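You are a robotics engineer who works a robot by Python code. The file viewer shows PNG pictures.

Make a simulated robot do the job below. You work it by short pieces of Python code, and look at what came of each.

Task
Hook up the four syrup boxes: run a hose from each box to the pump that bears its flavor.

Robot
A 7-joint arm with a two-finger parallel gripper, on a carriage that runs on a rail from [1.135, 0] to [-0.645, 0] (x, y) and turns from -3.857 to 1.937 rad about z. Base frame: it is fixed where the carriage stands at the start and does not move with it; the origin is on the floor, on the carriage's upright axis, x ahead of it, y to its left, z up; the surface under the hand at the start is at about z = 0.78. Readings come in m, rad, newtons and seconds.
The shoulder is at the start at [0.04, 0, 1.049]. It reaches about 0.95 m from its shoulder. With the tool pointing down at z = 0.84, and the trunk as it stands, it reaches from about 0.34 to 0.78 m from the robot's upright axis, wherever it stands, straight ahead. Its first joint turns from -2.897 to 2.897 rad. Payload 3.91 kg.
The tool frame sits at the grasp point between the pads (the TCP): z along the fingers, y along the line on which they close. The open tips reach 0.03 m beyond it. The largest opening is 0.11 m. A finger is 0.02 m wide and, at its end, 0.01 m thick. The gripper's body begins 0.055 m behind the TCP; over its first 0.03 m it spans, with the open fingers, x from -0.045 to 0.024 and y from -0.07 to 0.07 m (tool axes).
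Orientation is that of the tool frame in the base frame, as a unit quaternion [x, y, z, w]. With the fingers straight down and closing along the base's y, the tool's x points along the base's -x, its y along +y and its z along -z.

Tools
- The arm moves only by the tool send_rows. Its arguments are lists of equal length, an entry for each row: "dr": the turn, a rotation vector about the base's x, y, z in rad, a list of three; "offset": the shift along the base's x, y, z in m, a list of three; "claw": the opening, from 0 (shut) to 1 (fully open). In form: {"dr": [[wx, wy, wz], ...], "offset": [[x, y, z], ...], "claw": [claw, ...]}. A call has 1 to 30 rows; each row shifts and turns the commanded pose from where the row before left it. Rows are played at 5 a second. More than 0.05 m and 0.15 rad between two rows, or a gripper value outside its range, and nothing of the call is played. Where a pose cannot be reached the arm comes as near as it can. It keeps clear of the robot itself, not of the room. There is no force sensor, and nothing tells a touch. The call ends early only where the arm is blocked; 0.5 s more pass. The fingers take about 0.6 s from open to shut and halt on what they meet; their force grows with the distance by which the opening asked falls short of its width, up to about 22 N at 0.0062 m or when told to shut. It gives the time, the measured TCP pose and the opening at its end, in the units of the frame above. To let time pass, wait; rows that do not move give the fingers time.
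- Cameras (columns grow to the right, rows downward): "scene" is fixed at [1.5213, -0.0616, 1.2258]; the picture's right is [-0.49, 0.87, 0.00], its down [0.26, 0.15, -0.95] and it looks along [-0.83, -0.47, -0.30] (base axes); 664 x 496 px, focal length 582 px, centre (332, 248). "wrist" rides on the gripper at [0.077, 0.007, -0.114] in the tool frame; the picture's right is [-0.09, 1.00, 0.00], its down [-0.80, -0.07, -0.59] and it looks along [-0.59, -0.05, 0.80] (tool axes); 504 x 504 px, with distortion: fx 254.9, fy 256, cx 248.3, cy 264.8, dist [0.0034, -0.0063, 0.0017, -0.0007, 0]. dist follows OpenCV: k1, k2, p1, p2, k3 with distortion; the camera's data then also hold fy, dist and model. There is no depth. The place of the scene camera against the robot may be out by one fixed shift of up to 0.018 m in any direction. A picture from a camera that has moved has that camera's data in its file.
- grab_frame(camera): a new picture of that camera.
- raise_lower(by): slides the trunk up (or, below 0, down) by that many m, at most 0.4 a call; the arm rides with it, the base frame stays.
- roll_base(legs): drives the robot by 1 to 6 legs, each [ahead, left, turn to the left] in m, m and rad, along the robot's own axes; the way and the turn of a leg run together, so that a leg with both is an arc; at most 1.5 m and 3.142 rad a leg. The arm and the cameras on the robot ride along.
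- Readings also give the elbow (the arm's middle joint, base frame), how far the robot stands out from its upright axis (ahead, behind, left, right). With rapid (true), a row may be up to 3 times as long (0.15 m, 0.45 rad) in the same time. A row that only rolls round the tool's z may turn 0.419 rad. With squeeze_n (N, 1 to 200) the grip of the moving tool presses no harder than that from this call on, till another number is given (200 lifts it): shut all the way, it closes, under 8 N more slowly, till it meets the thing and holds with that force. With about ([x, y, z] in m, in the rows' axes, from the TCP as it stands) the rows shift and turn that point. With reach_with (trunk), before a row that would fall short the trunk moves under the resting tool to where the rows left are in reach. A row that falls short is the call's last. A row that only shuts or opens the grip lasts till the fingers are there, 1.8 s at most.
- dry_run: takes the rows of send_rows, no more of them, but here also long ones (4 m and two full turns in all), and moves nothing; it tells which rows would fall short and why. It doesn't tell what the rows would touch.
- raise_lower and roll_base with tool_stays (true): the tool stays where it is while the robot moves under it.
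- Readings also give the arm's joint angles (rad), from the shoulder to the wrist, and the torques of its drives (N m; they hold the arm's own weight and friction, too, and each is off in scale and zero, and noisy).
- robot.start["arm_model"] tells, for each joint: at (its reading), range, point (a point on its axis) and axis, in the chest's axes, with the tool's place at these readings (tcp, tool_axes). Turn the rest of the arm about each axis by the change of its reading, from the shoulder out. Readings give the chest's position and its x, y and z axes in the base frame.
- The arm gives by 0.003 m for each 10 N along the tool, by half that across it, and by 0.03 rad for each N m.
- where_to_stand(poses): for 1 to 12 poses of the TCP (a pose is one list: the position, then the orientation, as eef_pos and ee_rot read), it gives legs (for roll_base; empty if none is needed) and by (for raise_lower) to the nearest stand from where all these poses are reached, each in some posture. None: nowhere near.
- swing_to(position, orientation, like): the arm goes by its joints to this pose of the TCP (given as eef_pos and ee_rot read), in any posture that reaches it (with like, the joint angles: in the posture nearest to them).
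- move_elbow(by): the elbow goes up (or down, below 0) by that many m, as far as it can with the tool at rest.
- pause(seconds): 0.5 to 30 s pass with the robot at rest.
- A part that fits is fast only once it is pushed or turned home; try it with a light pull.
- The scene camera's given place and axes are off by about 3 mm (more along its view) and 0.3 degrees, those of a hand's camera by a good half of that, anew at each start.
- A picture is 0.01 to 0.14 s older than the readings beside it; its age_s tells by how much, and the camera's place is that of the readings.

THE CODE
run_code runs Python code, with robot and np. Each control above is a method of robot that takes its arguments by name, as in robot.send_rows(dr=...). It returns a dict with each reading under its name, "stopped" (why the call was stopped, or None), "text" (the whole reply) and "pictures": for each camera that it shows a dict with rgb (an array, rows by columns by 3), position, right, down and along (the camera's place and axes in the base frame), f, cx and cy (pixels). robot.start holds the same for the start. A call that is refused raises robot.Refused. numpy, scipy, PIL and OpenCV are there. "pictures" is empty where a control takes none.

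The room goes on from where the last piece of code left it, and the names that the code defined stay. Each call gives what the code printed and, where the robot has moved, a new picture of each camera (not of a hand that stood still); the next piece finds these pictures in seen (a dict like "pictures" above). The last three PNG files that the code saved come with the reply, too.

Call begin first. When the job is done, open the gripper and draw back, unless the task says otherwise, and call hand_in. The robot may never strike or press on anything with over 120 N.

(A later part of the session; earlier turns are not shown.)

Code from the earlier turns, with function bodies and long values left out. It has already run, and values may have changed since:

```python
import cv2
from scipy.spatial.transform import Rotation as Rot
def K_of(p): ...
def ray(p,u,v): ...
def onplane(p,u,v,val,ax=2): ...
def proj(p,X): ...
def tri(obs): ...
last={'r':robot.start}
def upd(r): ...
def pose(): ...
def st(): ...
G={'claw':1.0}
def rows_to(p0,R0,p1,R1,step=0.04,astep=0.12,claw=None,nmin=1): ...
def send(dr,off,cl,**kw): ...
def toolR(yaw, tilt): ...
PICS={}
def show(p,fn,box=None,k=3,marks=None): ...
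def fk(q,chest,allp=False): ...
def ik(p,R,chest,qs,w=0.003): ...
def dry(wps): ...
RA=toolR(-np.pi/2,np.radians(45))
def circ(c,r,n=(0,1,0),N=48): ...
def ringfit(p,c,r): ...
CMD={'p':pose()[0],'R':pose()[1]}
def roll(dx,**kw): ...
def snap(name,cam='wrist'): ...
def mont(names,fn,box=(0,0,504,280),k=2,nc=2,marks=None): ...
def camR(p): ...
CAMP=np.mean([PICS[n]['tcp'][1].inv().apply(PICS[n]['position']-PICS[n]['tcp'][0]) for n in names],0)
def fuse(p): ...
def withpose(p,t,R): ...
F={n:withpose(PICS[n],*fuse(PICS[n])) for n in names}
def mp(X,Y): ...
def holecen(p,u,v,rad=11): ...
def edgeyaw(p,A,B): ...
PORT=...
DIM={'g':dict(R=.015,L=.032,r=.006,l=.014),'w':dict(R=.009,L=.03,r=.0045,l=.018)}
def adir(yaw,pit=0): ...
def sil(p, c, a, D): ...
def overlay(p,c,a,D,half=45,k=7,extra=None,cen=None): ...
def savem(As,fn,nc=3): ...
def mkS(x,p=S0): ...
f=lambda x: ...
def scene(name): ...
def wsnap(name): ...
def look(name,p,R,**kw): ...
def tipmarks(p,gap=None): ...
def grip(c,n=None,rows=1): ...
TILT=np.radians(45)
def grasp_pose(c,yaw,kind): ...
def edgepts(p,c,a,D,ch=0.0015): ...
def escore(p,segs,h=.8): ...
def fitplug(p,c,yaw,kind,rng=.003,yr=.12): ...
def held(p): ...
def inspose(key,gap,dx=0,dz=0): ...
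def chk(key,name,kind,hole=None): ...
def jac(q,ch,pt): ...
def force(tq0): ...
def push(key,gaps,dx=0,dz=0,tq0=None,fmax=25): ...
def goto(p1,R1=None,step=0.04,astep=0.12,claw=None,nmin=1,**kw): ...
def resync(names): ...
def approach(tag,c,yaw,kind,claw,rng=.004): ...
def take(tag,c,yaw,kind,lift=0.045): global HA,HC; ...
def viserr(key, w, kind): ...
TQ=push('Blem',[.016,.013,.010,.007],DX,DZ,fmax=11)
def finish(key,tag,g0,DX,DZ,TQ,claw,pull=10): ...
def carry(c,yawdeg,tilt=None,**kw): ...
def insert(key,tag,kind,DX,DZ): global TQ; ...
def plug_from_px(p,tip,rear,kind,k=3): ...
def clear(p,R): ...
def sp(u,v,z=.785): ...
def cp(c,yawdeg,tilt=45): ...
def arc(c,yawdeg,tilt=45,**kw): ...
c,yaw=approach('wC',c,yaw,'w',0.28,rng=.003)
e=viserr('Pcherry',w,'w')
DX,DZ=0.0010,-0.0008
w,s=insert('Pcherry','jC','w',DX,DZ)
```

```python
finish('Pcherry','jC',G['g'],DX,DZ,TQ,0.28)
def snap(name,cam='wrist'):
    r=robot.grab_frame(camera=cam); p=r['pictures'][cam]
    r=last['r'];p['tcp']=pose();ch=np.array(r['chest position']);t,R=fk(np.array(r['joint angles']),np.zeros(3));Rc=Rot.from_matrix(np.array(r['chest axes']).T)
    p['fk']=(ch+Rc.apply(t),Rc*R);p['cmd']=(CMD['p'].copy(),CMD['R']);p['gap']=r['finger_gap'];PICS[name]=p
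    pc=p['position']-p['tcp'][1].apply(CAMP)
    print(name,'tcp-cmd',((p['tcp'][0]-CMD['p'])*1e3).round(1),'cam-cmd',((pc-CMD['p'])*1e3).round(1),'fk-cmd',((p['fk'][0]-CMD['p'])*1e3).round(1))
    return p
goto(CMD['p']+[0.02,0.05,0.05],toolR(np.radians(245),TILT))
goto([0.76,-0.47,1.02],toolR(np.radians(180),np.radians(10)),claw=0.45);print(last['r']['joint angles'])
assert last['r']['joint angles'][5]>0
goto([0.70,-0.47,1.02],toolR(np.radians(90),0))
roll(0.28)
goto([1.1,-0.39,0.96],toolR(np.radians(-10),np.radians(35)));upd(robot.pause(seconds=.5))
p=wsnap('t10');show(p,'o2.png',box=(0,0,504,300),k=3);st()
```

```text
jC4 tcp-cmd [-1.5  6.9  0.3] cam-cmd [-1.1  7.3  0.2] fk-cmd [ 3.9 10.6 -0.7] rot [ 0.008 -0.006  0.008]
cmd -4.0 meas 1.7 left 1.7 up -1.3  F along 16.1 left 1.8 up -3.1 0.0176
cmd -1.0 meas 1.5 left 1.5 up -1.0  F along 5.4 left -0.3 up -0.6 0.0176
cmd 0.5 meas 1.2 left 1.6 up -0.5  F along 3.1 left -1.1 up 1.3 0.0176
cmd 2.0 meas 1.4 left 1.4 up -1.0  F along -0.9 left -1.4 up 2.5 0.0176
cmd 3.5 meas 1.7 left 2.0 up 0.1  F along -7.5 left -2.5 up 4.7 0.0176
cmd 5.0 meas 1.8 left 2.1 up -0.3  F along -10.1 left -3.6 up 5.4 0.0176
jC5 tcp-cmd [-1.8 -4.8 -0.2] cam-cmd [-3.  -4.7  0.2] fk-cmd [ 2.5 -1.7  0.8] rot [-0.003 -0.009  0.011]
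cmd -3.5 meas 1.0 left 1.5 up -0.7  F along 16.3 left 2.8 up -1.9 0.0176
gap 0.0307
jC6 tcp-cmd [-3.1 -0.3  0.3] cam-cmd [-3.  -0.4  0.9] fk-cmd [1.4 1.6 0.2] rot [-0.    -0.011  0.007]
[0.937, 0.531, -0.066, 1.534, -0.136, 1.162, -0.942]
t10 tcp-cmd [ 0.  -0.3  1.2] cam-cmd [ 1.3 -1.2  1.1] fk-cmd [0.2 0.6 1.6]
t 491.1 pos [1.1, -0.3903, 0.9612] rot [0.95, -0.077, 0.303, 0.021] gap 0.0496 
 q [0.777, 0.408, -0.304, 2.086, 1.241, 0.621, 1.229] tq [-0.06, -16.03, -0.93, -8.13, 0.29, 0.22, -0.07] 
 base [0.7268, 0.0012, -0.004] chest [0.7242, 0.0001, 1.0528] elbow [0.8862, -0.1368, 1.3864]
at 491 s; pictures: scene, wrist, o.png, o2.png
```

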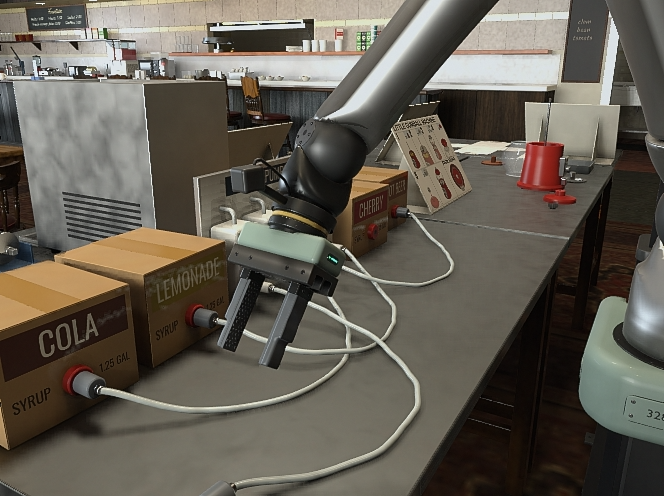

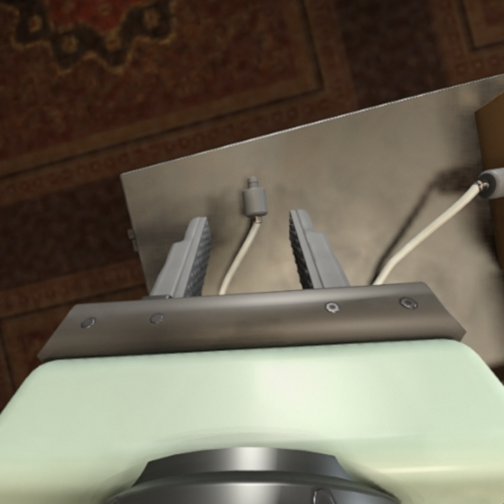

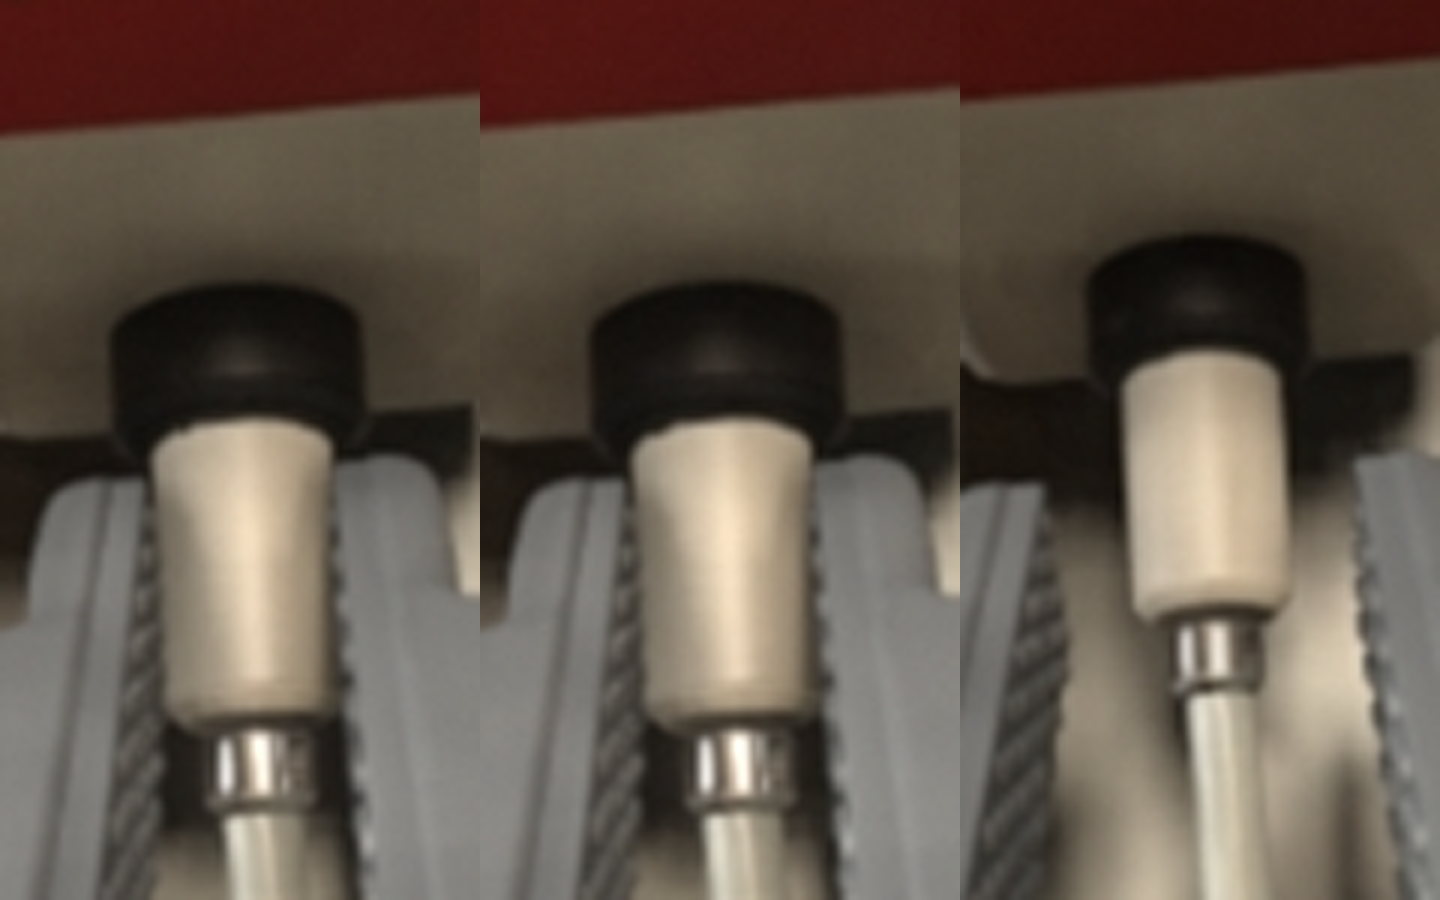

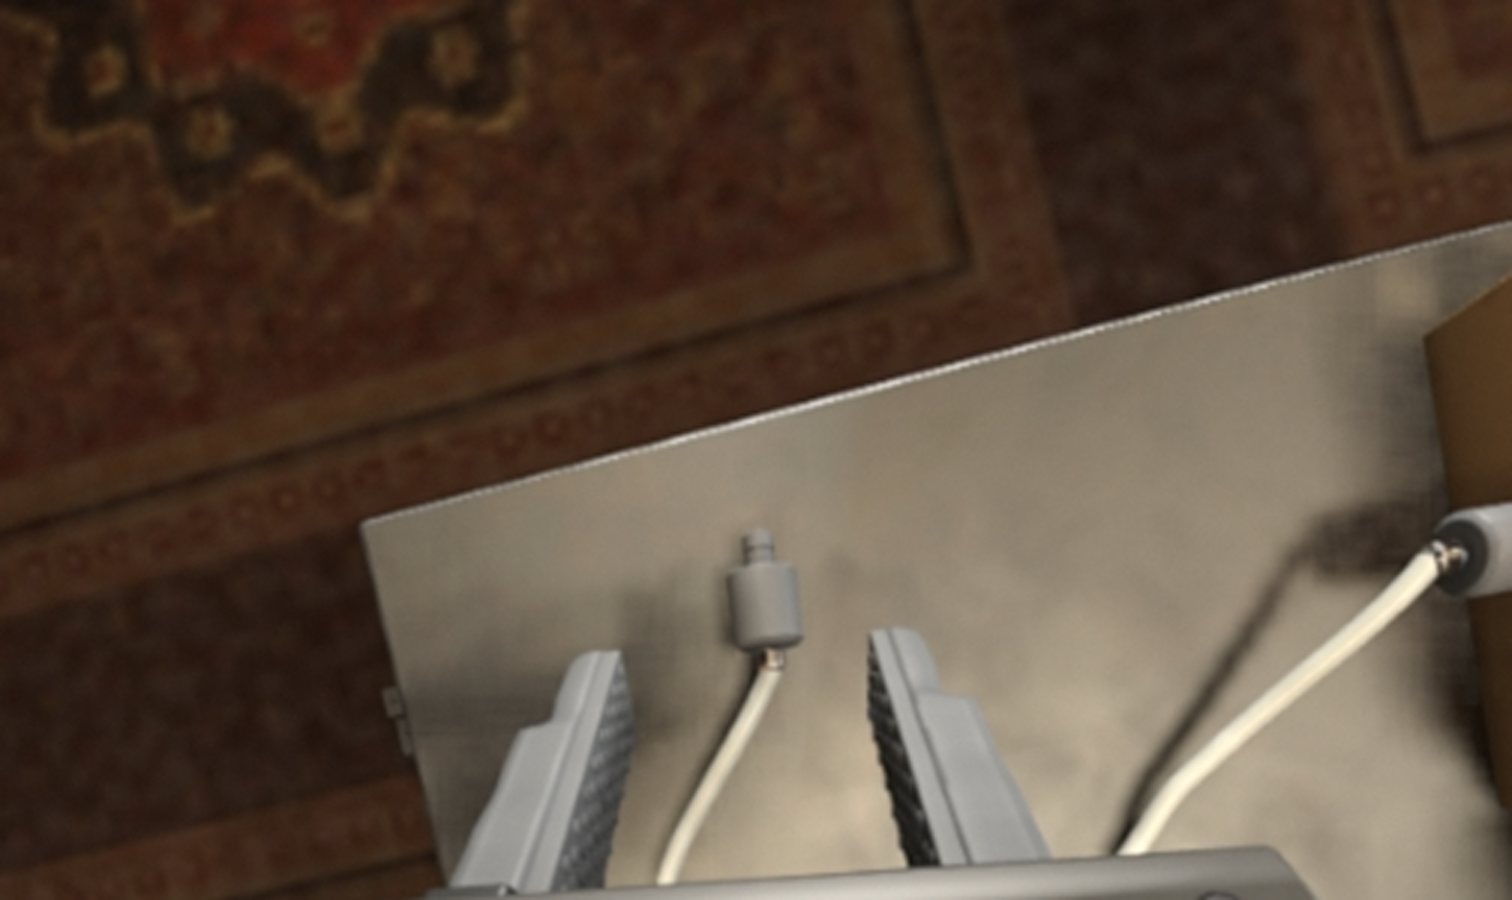

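```python
c,yaw=plug_from_px(F['t10'],(757,530),(771,661),'g')
gp,gR=grasp_pose(c,yaw,'g');dry([(gp+[0,0,.06],gR),(gp,gR)])
c,yaw=approach('gE',c,yaw,'g',0.42,rng=.003)
```

```text
fit [ 1.1794 -0.4028  0.794 ] -8.2 moved [-0.1  1.8 -0.6]
every row is in reach
gE0 tcp-cmd [ 1.1 -1.9  1.5] cam-cmd [-0.1 -1.5  2.3] fk-cmd [ 0.2 -1.9  2.8]
fit [ 1.1796 -0.4039  0.794 ] -5.1 moved [ 0.3 -1.1  1.8]
gE1 tcp-cmd [ 0.5 -0.9  0.7] cam-cmd [-0.1 -2.   1.6] fk-cmd [ 0.3 -1.3  2.5]
fit [ 1.1793 -0.4043  0.794 ] -5.4 moved [-0.2 -0.4 -0.2]
resync mm [ 0.3 -1.6  1.9]
t 494.1 pos [1.1461, -0.4018, 0.8413] rot [0.922, -0.036, 0.386, 0.01] gap 0.0468 
 q [0.902, 0.754, -0.15, 2.005, 1.791, 0.724, 0.59] tq [-0.12, -20.35, -0.54, -5.8, 0.26, 0.61, -0.03] 
 base [0.7268, 0.0012, -0.004] chest [0.7242, 0.0001, 1.0528] elbow [0.9368, -0.2307, 1.3029]
at 494 s; pictures: scene, wrist, o.png
```

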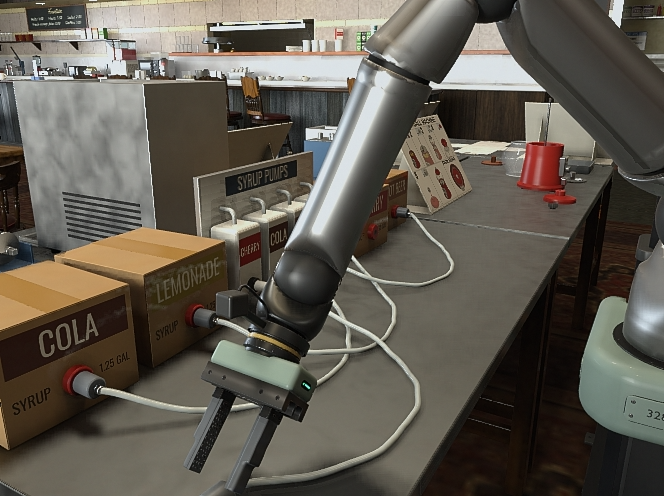

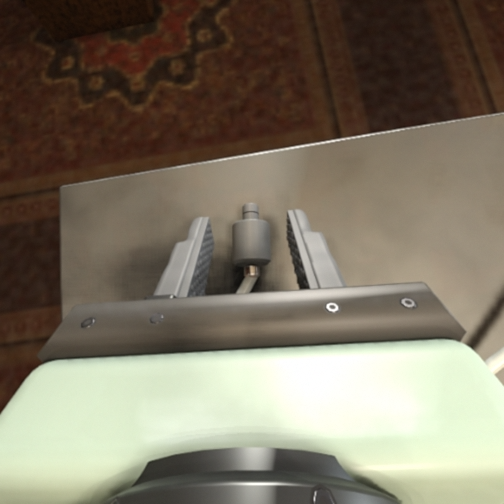

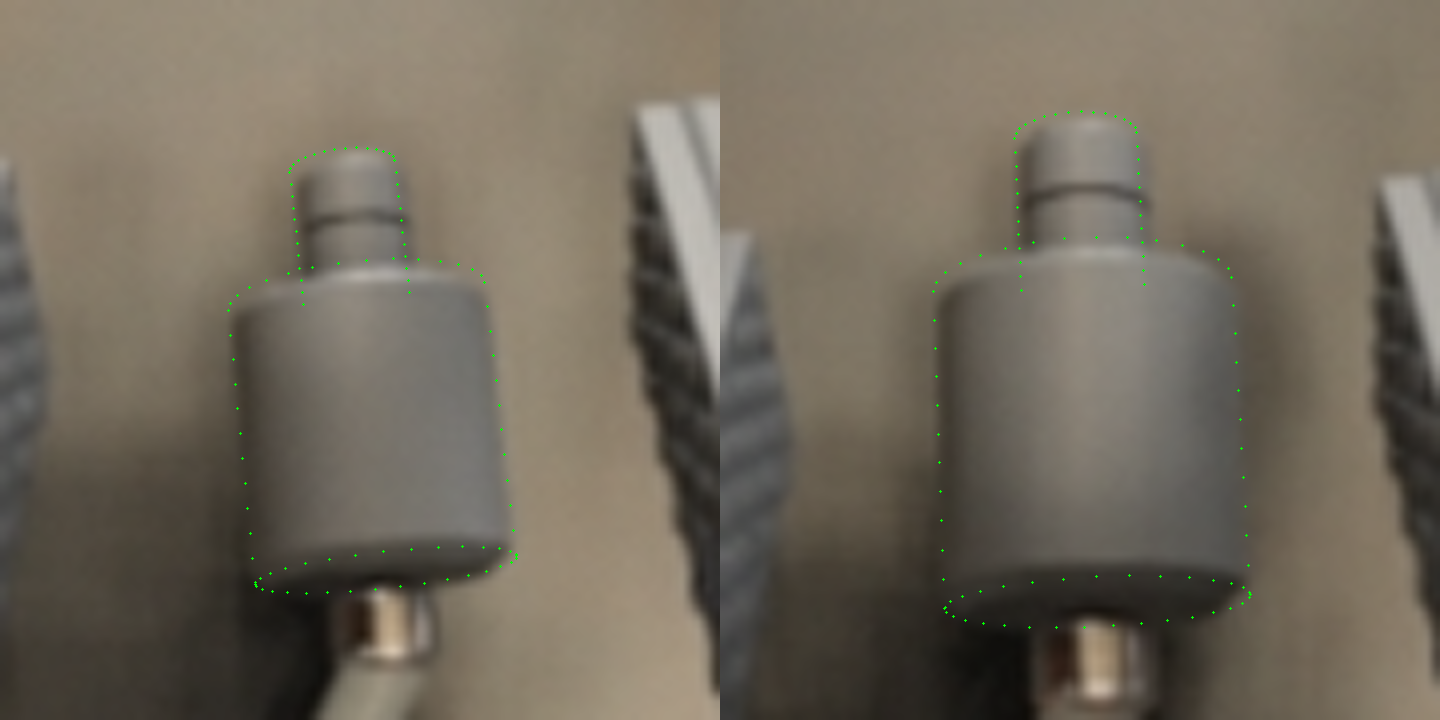

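```python
take('gE',c,yaw,'g')
ANCH=np.array([0.73,-0.631,0.83])
arc([1.21,-0.38,1.0],20)
upd(robot.raise_lower(by=0.085,tool_stays=True));print(pose()[0]-CMD['p'])
r=dry([cp([1.06,-0.35,1.17],45,45),cp([0.98,-0.33,1.19],70,35),cp([0.90,-0.31,1.21],100,33),cp([0.88,-0.31,1.21],135,35)])
assert 'every row' in r['text']
arc([1.06,-0.35,1.17],45,45);s1=scene('sc1')
arc([0.98,-0.33,1.19],70,35);arc([0.90,-0.31,1.21],100,33);arc([0.88,-0.31,1.21],135,35)
roll(-0.2);roll(-0.2);st()
s2=scene('sc2')
savem([show(q,'/tmp/x.jpg',box=(150,50,550,480),k=2) for q in(s1,s2)],'o.png')
```

```text
gE2 tcp-cmd [ 0.7  1.2 -1. ] cam-cmd [ 0.6  0.3 -0.2] fk-cmd [0.3 0.7 0.7]
gap 0.0264
gE3 tcp-cmd [ 0.8  1.2 -0.9] cam-cmd [ 0.6  0.3 -0.1] fk-cmd [0.  0.5 0.4]
fit [ 1.1797 -0.4028  0.794 ] -1.9 moved [0.2 1.5 2. ]
HC [0.0116 0.0001 0.0352] [0.7012 0.     0.7117]
gE4 tcp-cmd [-0.1  0.1 -0.7] cam-cmd [ 0.6 -0.7 -1.9] fk-cmd [-0.8  0.6 -0.5]
span 0.53 [0.838, 0.534, -0.223, 1.747, 1.098, 1.059, 1.084]
[-0.0006  0.0024 -0.0022]
every row is in reach
span 0.52 [1.009, 0.382, -0.276, 1.714, 0.766, 1.553, 0.845]
span 0.51 [1.007, 0.318, -0.274, 1.663, 0.422, 1.698, 0.557]
span 0.512 [1.023, 0.243, -0.239, 1.695, 0.113, 1.792, 0.106]
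span 0.517 [0.953, 0.216, -0.143, 1.735, -0.166, 1.773, -0.312]
t 515.3 pos [0.5035, -0.3295, 1.2322] rot [0.363, 0.882, 0.112, -0.28] gap 0.0268 
 q [0.953, 0.216, -0.143, 1.735, -0.166, 1.773, -0.312] tq [0.24, -14.24, -0.53, -9.32, -0.23, 0.54, -0.09] 
 base [0.3293, 0.0007, -0.004] chest [0.3282, 0.0, 1.1339] elbow [0.4343, -0.0997, 1.4949]
at 516 s; pictures: scene, wrist, o1.png, o.png
```

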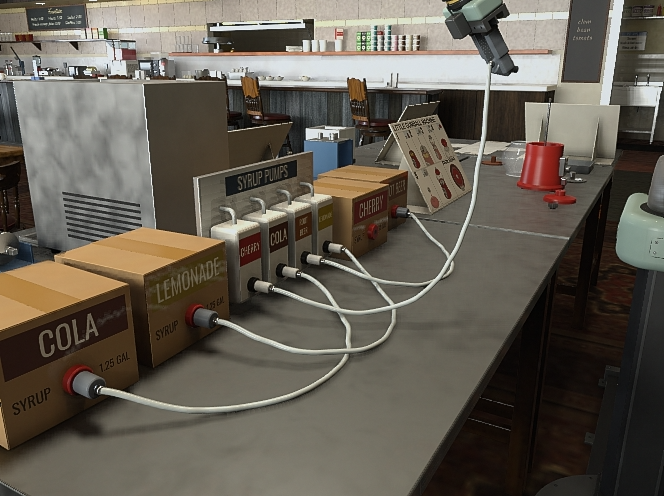

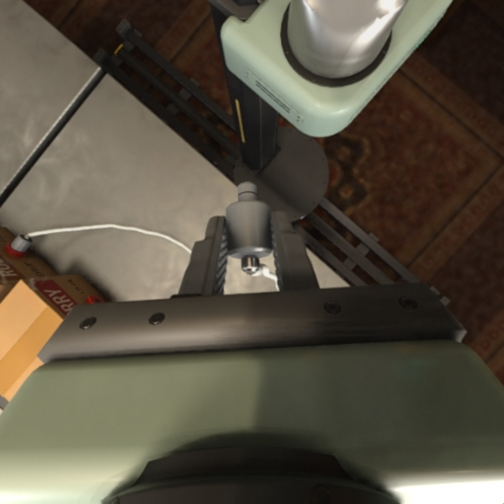

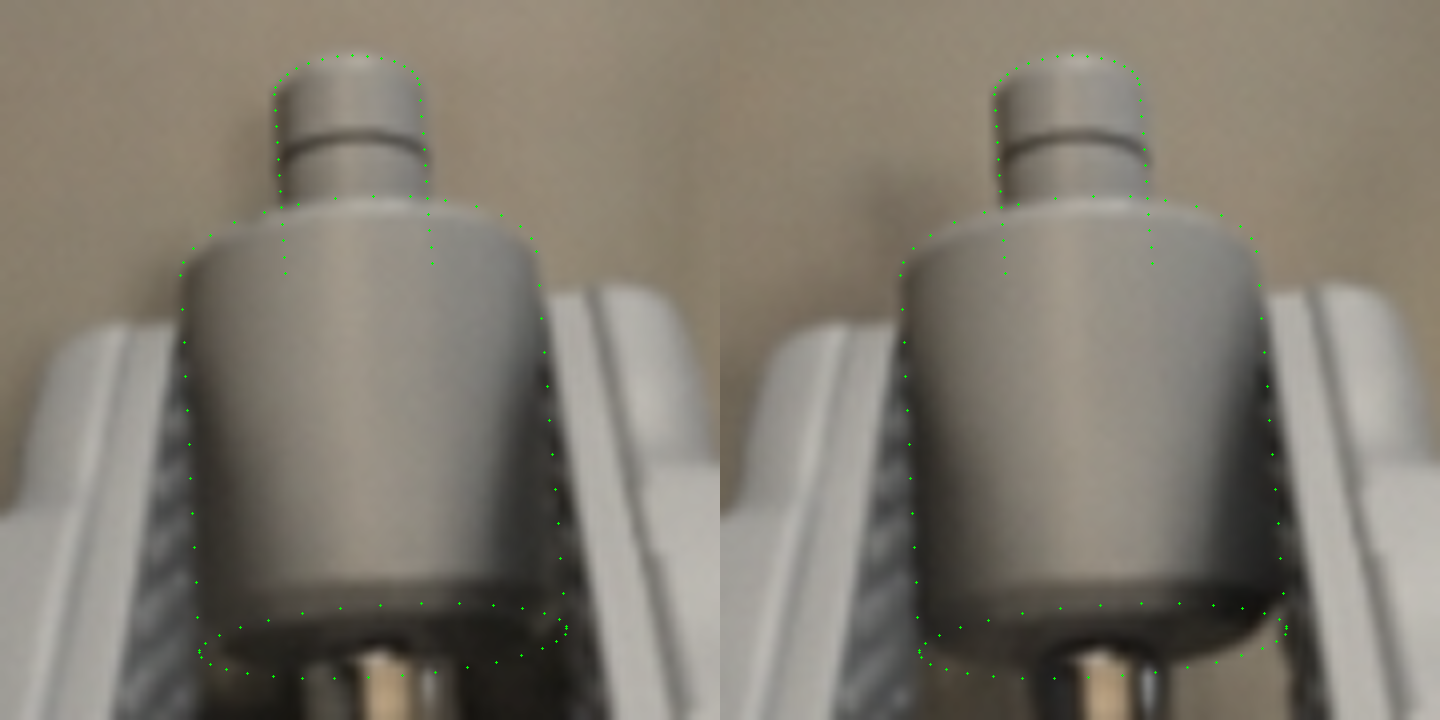

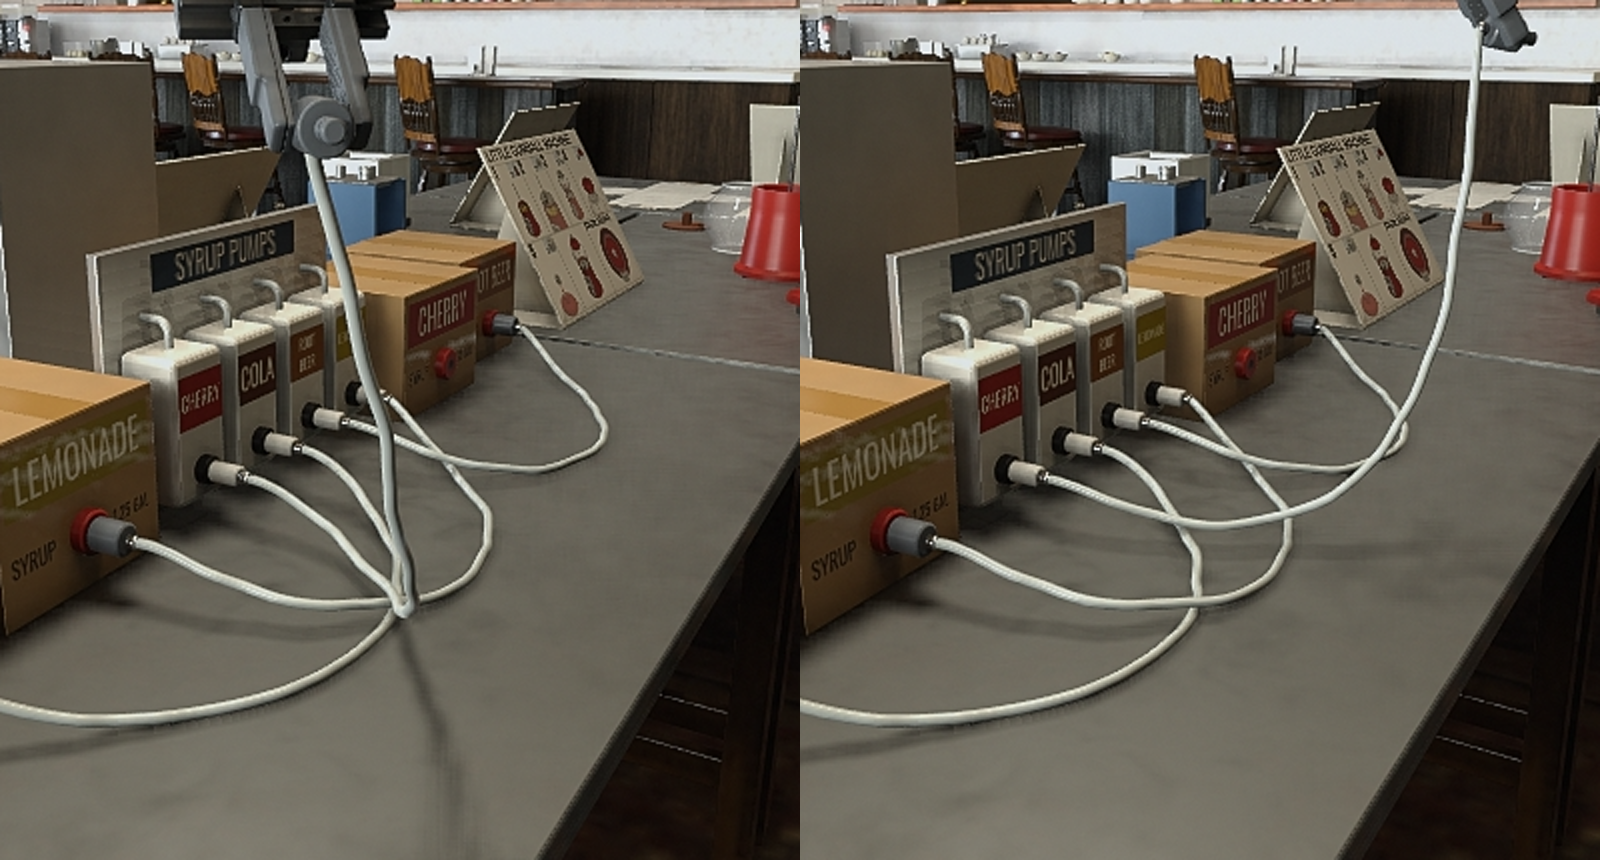

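```python
arc([0.36,-0.39,1.10],160,45)
roll(-0.08)
arc([0.25,-0.43,0.99],175,45)
roll(-0.25,tool_stays=True);upd(robot.raise_lower(by=-0.085,tool_stays=True));print(pose()[0]-CMD['p']);st()
arc([0.22,-0.46,0.89],195,45)
arc([0.27,-0.55,0.86],245,45,step=.015)
w=look('iC00',*inspose('Bcherry',0.055),step=.01);print(viserr('Bcherry',w,'g'));resync(['iC00'])
goto(*inspose('Bcherry',0.030),step=.006)
w,s=chk('Bcherry','iC0','g');e=viserr('Bcherry',w,'g');print(e);st()
```

```text
span 0.485 [1.063, 0.394, -0.199, 1.908, -0.539, 1.395, -0.682]
span 0.508 [1.087, 0.579, -0.22, 2.007, -0.733, 1.021, -0.677]
[-0.0014  0.0006 -0.0013]
t 529.7 pos [0.2816, -0.4324, 1.0053] rot [0.036, 0.923, 0.012, -0.382] gap 0.0268 
 q [0.813, 0.677, -0.052, 1.487, -0.496, 1.581, -0.637] tq [-0.36, -20.97, -0.62, -8.46, -0.64, 0.54, -0.01] 
 base [0.0009, 0.0022, -0.004] chest [-0.0001, -0.0004, 1.0488] elbow [0.2218, -0.1964, 1.3207]
span 0.509 [0.817, 0.735, -0.063, 1.724, -0.721, 1.175, -0.689]
span 0.459 [0.799, 0.71, -0.133, 1.908, -1.396, 0.604, -0.801]
iC00 tcp-cmd [-1.   2.4 -0.9] cam-cmd [-0.5  3.8 -0.7] fk-cmd [-1.1  2.4 -0.9]
hole px [241.1 124.4] pred [242.  123.8] hole seen along/left mm -0.4 0.6
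(np.float64(-0.0008974726945996582), np.float64(-0.0011088022997122193), np.float64(0.057421048766261994))
resync mm [-0.9  2.8 -0.8]
iC0 tcp-cmd [ 1.4 -2.1 -0.6] cam-cmd [-0.9  0.3 -0.1] fk-cmd [-0.7 -1.2 -0.2]
face gap mm 29.0 tip left/up mm 0.5 -0.6 axis err [ 0.6 -0.6] tq [-0.09, -21.99, -1.4, -7.13, -0.24, 0.7, -0.06]
hole px [245.5 164.6] pred [245.6 164.8] hole seen along/left mm 0.2 0.1
(np.float64(0.0004823299473289127), np.float64(-0.0005679364369211015), np.float64(0.02917968227152891))
t 538.1 pos [0.3019, -0.5756, 0.8475] rot [-0.648, 0.66, -0.269, -0.269] gap 0.0265 
 q [0.888, 0.796, -0.173, 1.85, -2.07, 0.337, -0.531] tq [-0.09, -21.99, -1.4, -7.13, -0.24, 0.7, -0.06] 
 base [0.0009, 0.0022, -0.004] chest [-0.0001, -0.0004, 1.0489] elbow [0.2222, -0.2341, 1.2905]
at 538 s; pictures: scene, wrist, o.png
```

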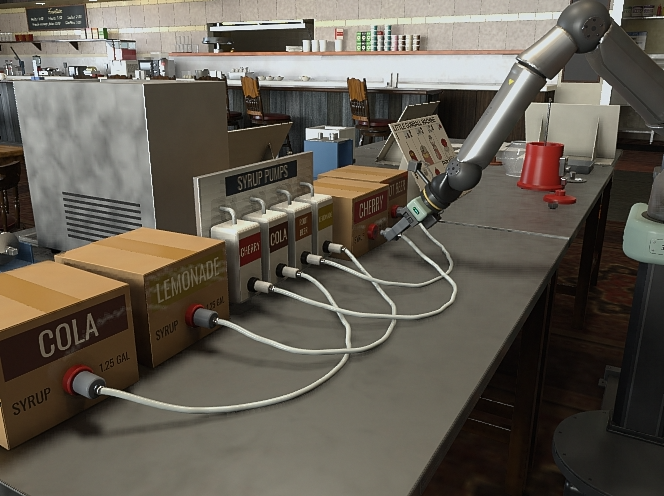

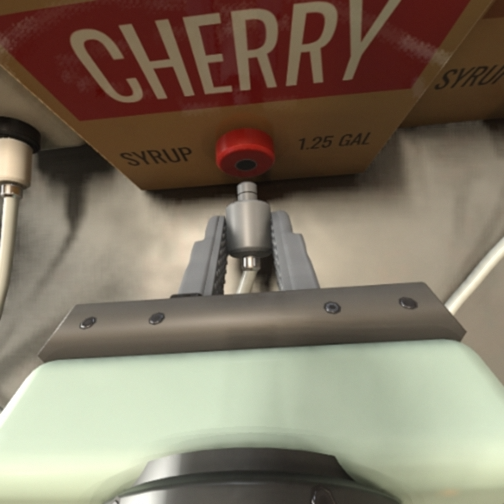

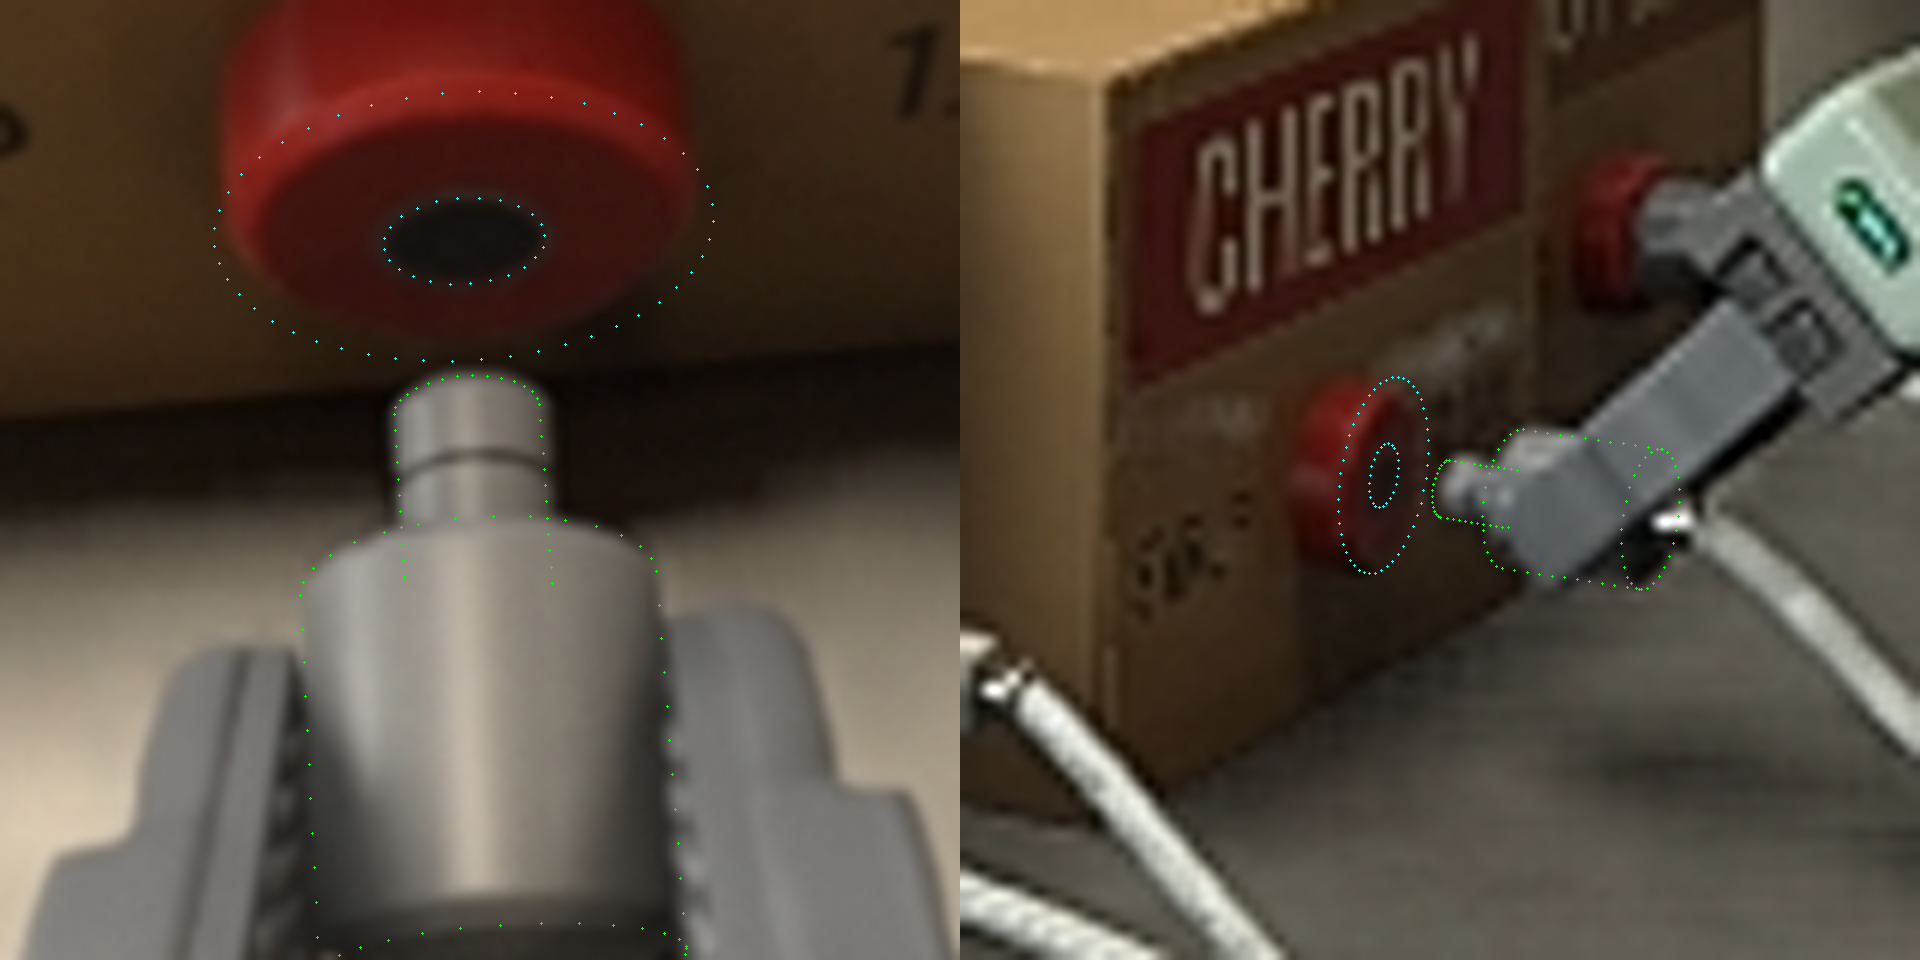

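```python
DX,DZ=-0.0004,0.0
w,s=insert('Bcherry','iC','g',DX,DZ)
```

```text
cmd 16.0 meas 15.8 left -0.8 up -1.3  F along 1.4 left 0.4 up -1.2 0.0265
cmd 13.0 meas 14.3 left -0.4 up -0.4  F along 8.7 left 2.1 up -3.7 0.0265
cmd 10.0 meas 9.6 left 1.2 up -1.6  F along 3.5 left -0.6 up 3.8 0.0265
cmd 7.0 meas 8.6 left 0.4 up -2.1  F along 7.9 left -0.0 up 1.7 0.0265
cmd 4.0 meas 5.0 left 1.0 up -1.8  F along 9.8 left 0.6 up 1.7 0.0265
cmd 2.0 meas 5.2 left 0.3 up -1.8  F along 11.7 left 2.1 up 1.6 0.0265
cmd 0.0 meas 3.7 left 0.1 up -2.5  F along 17.1 left 3.0 up -0.1 0.0265
cmd -2.0 meas 1.2 left 1.0 up -1.7  F along 15.9 left 2.8 up -0.3 0.0265
cmd -3.0 meas 0.2 left 0.9 up -1.9  F along 14.6 left 1.7 up 0.4 0.0265
cmd -4.0 meas -0.8 left 0.6 up -2.3  F along 13.3 left 1.0 up 1.7 0.0265
cmd -5.0 meas -0.6 left 0.7 up -2.2  F along 17.9 left 2.6 up -0.7 0.0265
cmd -6.0 meas -0.8 left 0.7 up -2.2  F along 22.4 left 3.0 up -1.9 0.0265
iC3 tcp-cmd [ 0.9  4.8 -2.2] cam-cmd [ 0.9  4.6 -1.3] fk-cmd [ 0.2  4.9 -1.6]
face gap mm -1.0 tip left/up mm 0.9 -2.3 axis err [ 0.8 -1. ] tq [5.65, -26.81, -5.39, -15.29, -0.67, 2.72, -0.09]
at 546 s; pictures: scene, wrist, o.png
```

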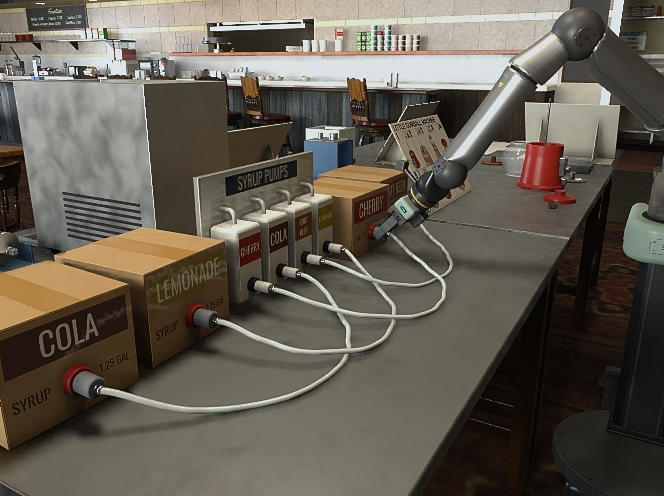

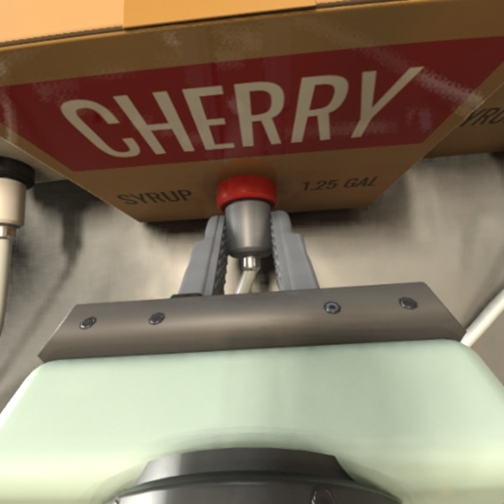

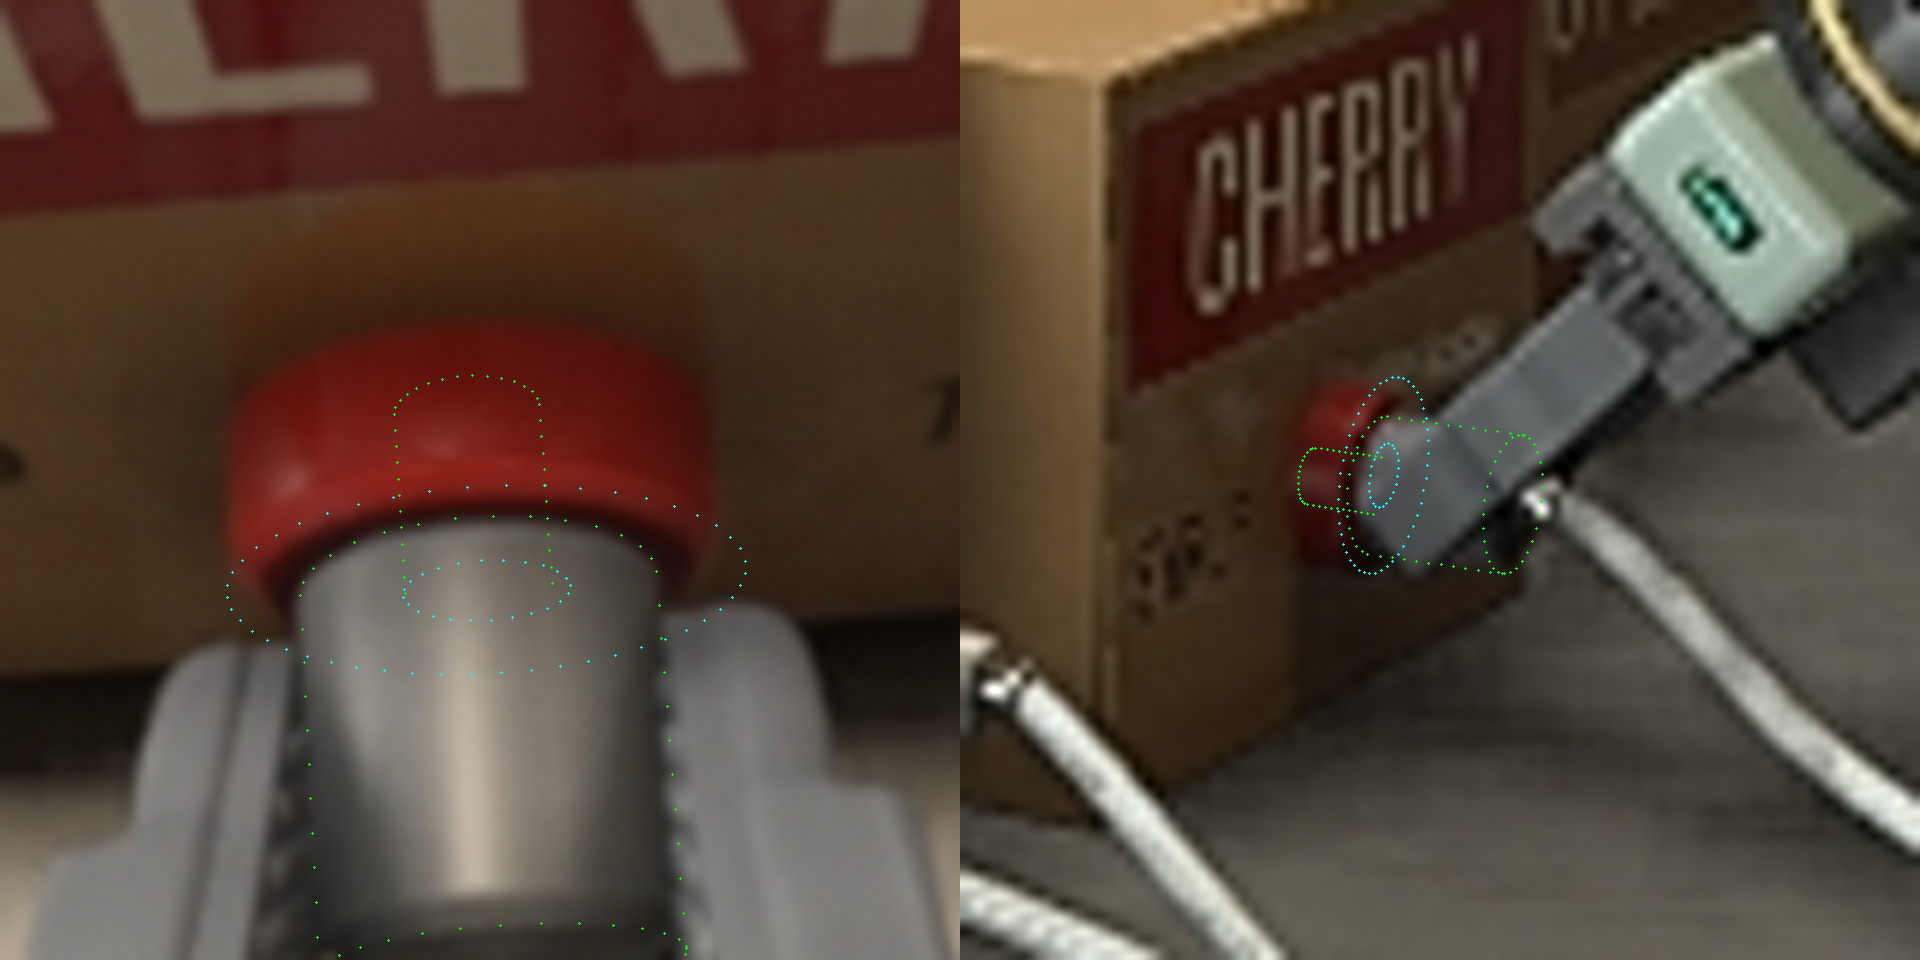

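```python
finish('Bcherry','iC',G['g'],DX,DZ,TQ,0.42)
goto(CMD['p']+[0,0,0.05],step=.02)
goto([0.30,-0.625,0.93],RA,claw=1,step=.02)
FIN=[('Bcherry',None),('Brb',0.0854),('Plem',.4598),('Prb',.5501),('Pcola',.6402),('Pcherry',.7302),('Blem',.8891),('Bcola',1.1156)]
goto([0.30,-0.59,0.92],RA,step=.02);clear(CMD['p'],RA)
As=[]
for k,x in FIN:
    if x is not None: roll(x-CMD['p'][0])
    upd(robot.pause(seconds=.5));w=wsnap('f'+k);P,yw=PORT[k];a=adir(np.radians(yw))
    A=overlay(w,P,a,DIM['g' if k[0]=='B' else 'w'],half=40,k=6);cv2.putText(A,k,(8,24),0,.8,(0,255,255),2);As.append(A)
savem(As,'fin.png',4);st()
```

```text
iC4 tcp-cmd [ 0.9  4.8 -2.2] cam-cmd [ 0.9  4.6 -1.3] fk-cmd [ 0.2  4.9 -1.6]
cmd -3.0 meas -1.0 left 1.1 up -2.8  F along 8.7 left -0.1 up 2.6 0.0265
cmd 0.0 meas -1.3 left 1.0 up -2.3  F along 2.4 left -1.9 up 4.4 0.0265
cmd 1.5 meas -0.5 left 1.4 up -1.5  F along -1.2 left -2.1 up 5.6 0.0265
cmd 3.0 meas -0.3 left 1.0 up -2.0  F along -8.5 left -3.8 up 7.9 0.0265
cmd 4.5 meas 0.1 left 1.5 up -1.9  F along -10.4 left -3.7 up 7.7 0.0265
iC5 tcp-cmd [ 0.5 -5.2 -2.5] cam-cmd [ 0.  -4.8 -2.5] fk-cmd [-0.2 -4.4 -1.7]
cmd -2.5 meas -0.2 left 0.3 up -2.2  F along 11.8 left 1.0 up 1.2 0.0265
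gap 0.0465
iC6 tcp-cmd [-0.5  0.7 -0.6] cam-cmd [-0.5 -0.3 -0.8] fk-cmd [-0.3  0.7 -0. ]
clearance {'cherry': np.float64(0.091)}
fBcherry tcp-cmd [ 0.2 -0.1 -0.1] cam-cmd [ 0.1 -1.4 -0.9] fk-cmd [-0.7 -0.4 -0.3]
fBrb tcp-cmd [-1.  -0.4 -0.3] cam-cmd [-1.1  0.6 -0.8] fk-cmd [-0.7  0.5 -0.2]
fPlem tcp-cmd [-2.9 -1.5 -1.4] cam-cmd [-3.5 -1.6  0.5] fk-cmd [-1.7 -1.   0.5]
fPrb tcp-cmd [-2.8 -0.5  0.2] cam-cmd [-1.9 -1.9 -0.4] fk-cmd [-1.3 -1.4  0.4]
fPcola tcp-cmd [-2.2 -1.  -1.3] cam-cmd [-1.9 -0.7 -1.2] fk-cmd [-1.   0.6  0.8]
fPcherry tcp-cmd [-3.7 -1.4 -0.6] cam-cmd [-2.3 -0.7  0.8] fk-cmd [-2.9 -1.3 -1.3]
fBlem tcp-cmd [-2.6 -1.7  0. ] cam-cmd [-1.5 -0.9  0.4] fk-cmd [-1.4 -0.2  0.6]
fBcola tcp-cmd [-2.4 -0.9  0. ] cam-cmd [-2.6 -1.7 -1.1] fk-cmd [-0.9  0.1  0.3]
t 570.9 pos [1.1132, -0.5909, 0.92] rot [0.656, -0.65, 0.274, 0.268] gap 0.1099 
 q [0.747, 0.7, -0.389, 1.817, -1.674, 0.159, -0.927] tq [-0.08, -20.59, -2.33, -8.01, -0.2, 0.43, -0.05] 
 base [0.8116, -0.0036, -0.003] chest [0.8147, 0.0007, 1.0497] elbow [1.0437, -0.1961, 1.3163]
at 571 s; pictures: scene, wrist, o.png, fin.png
```

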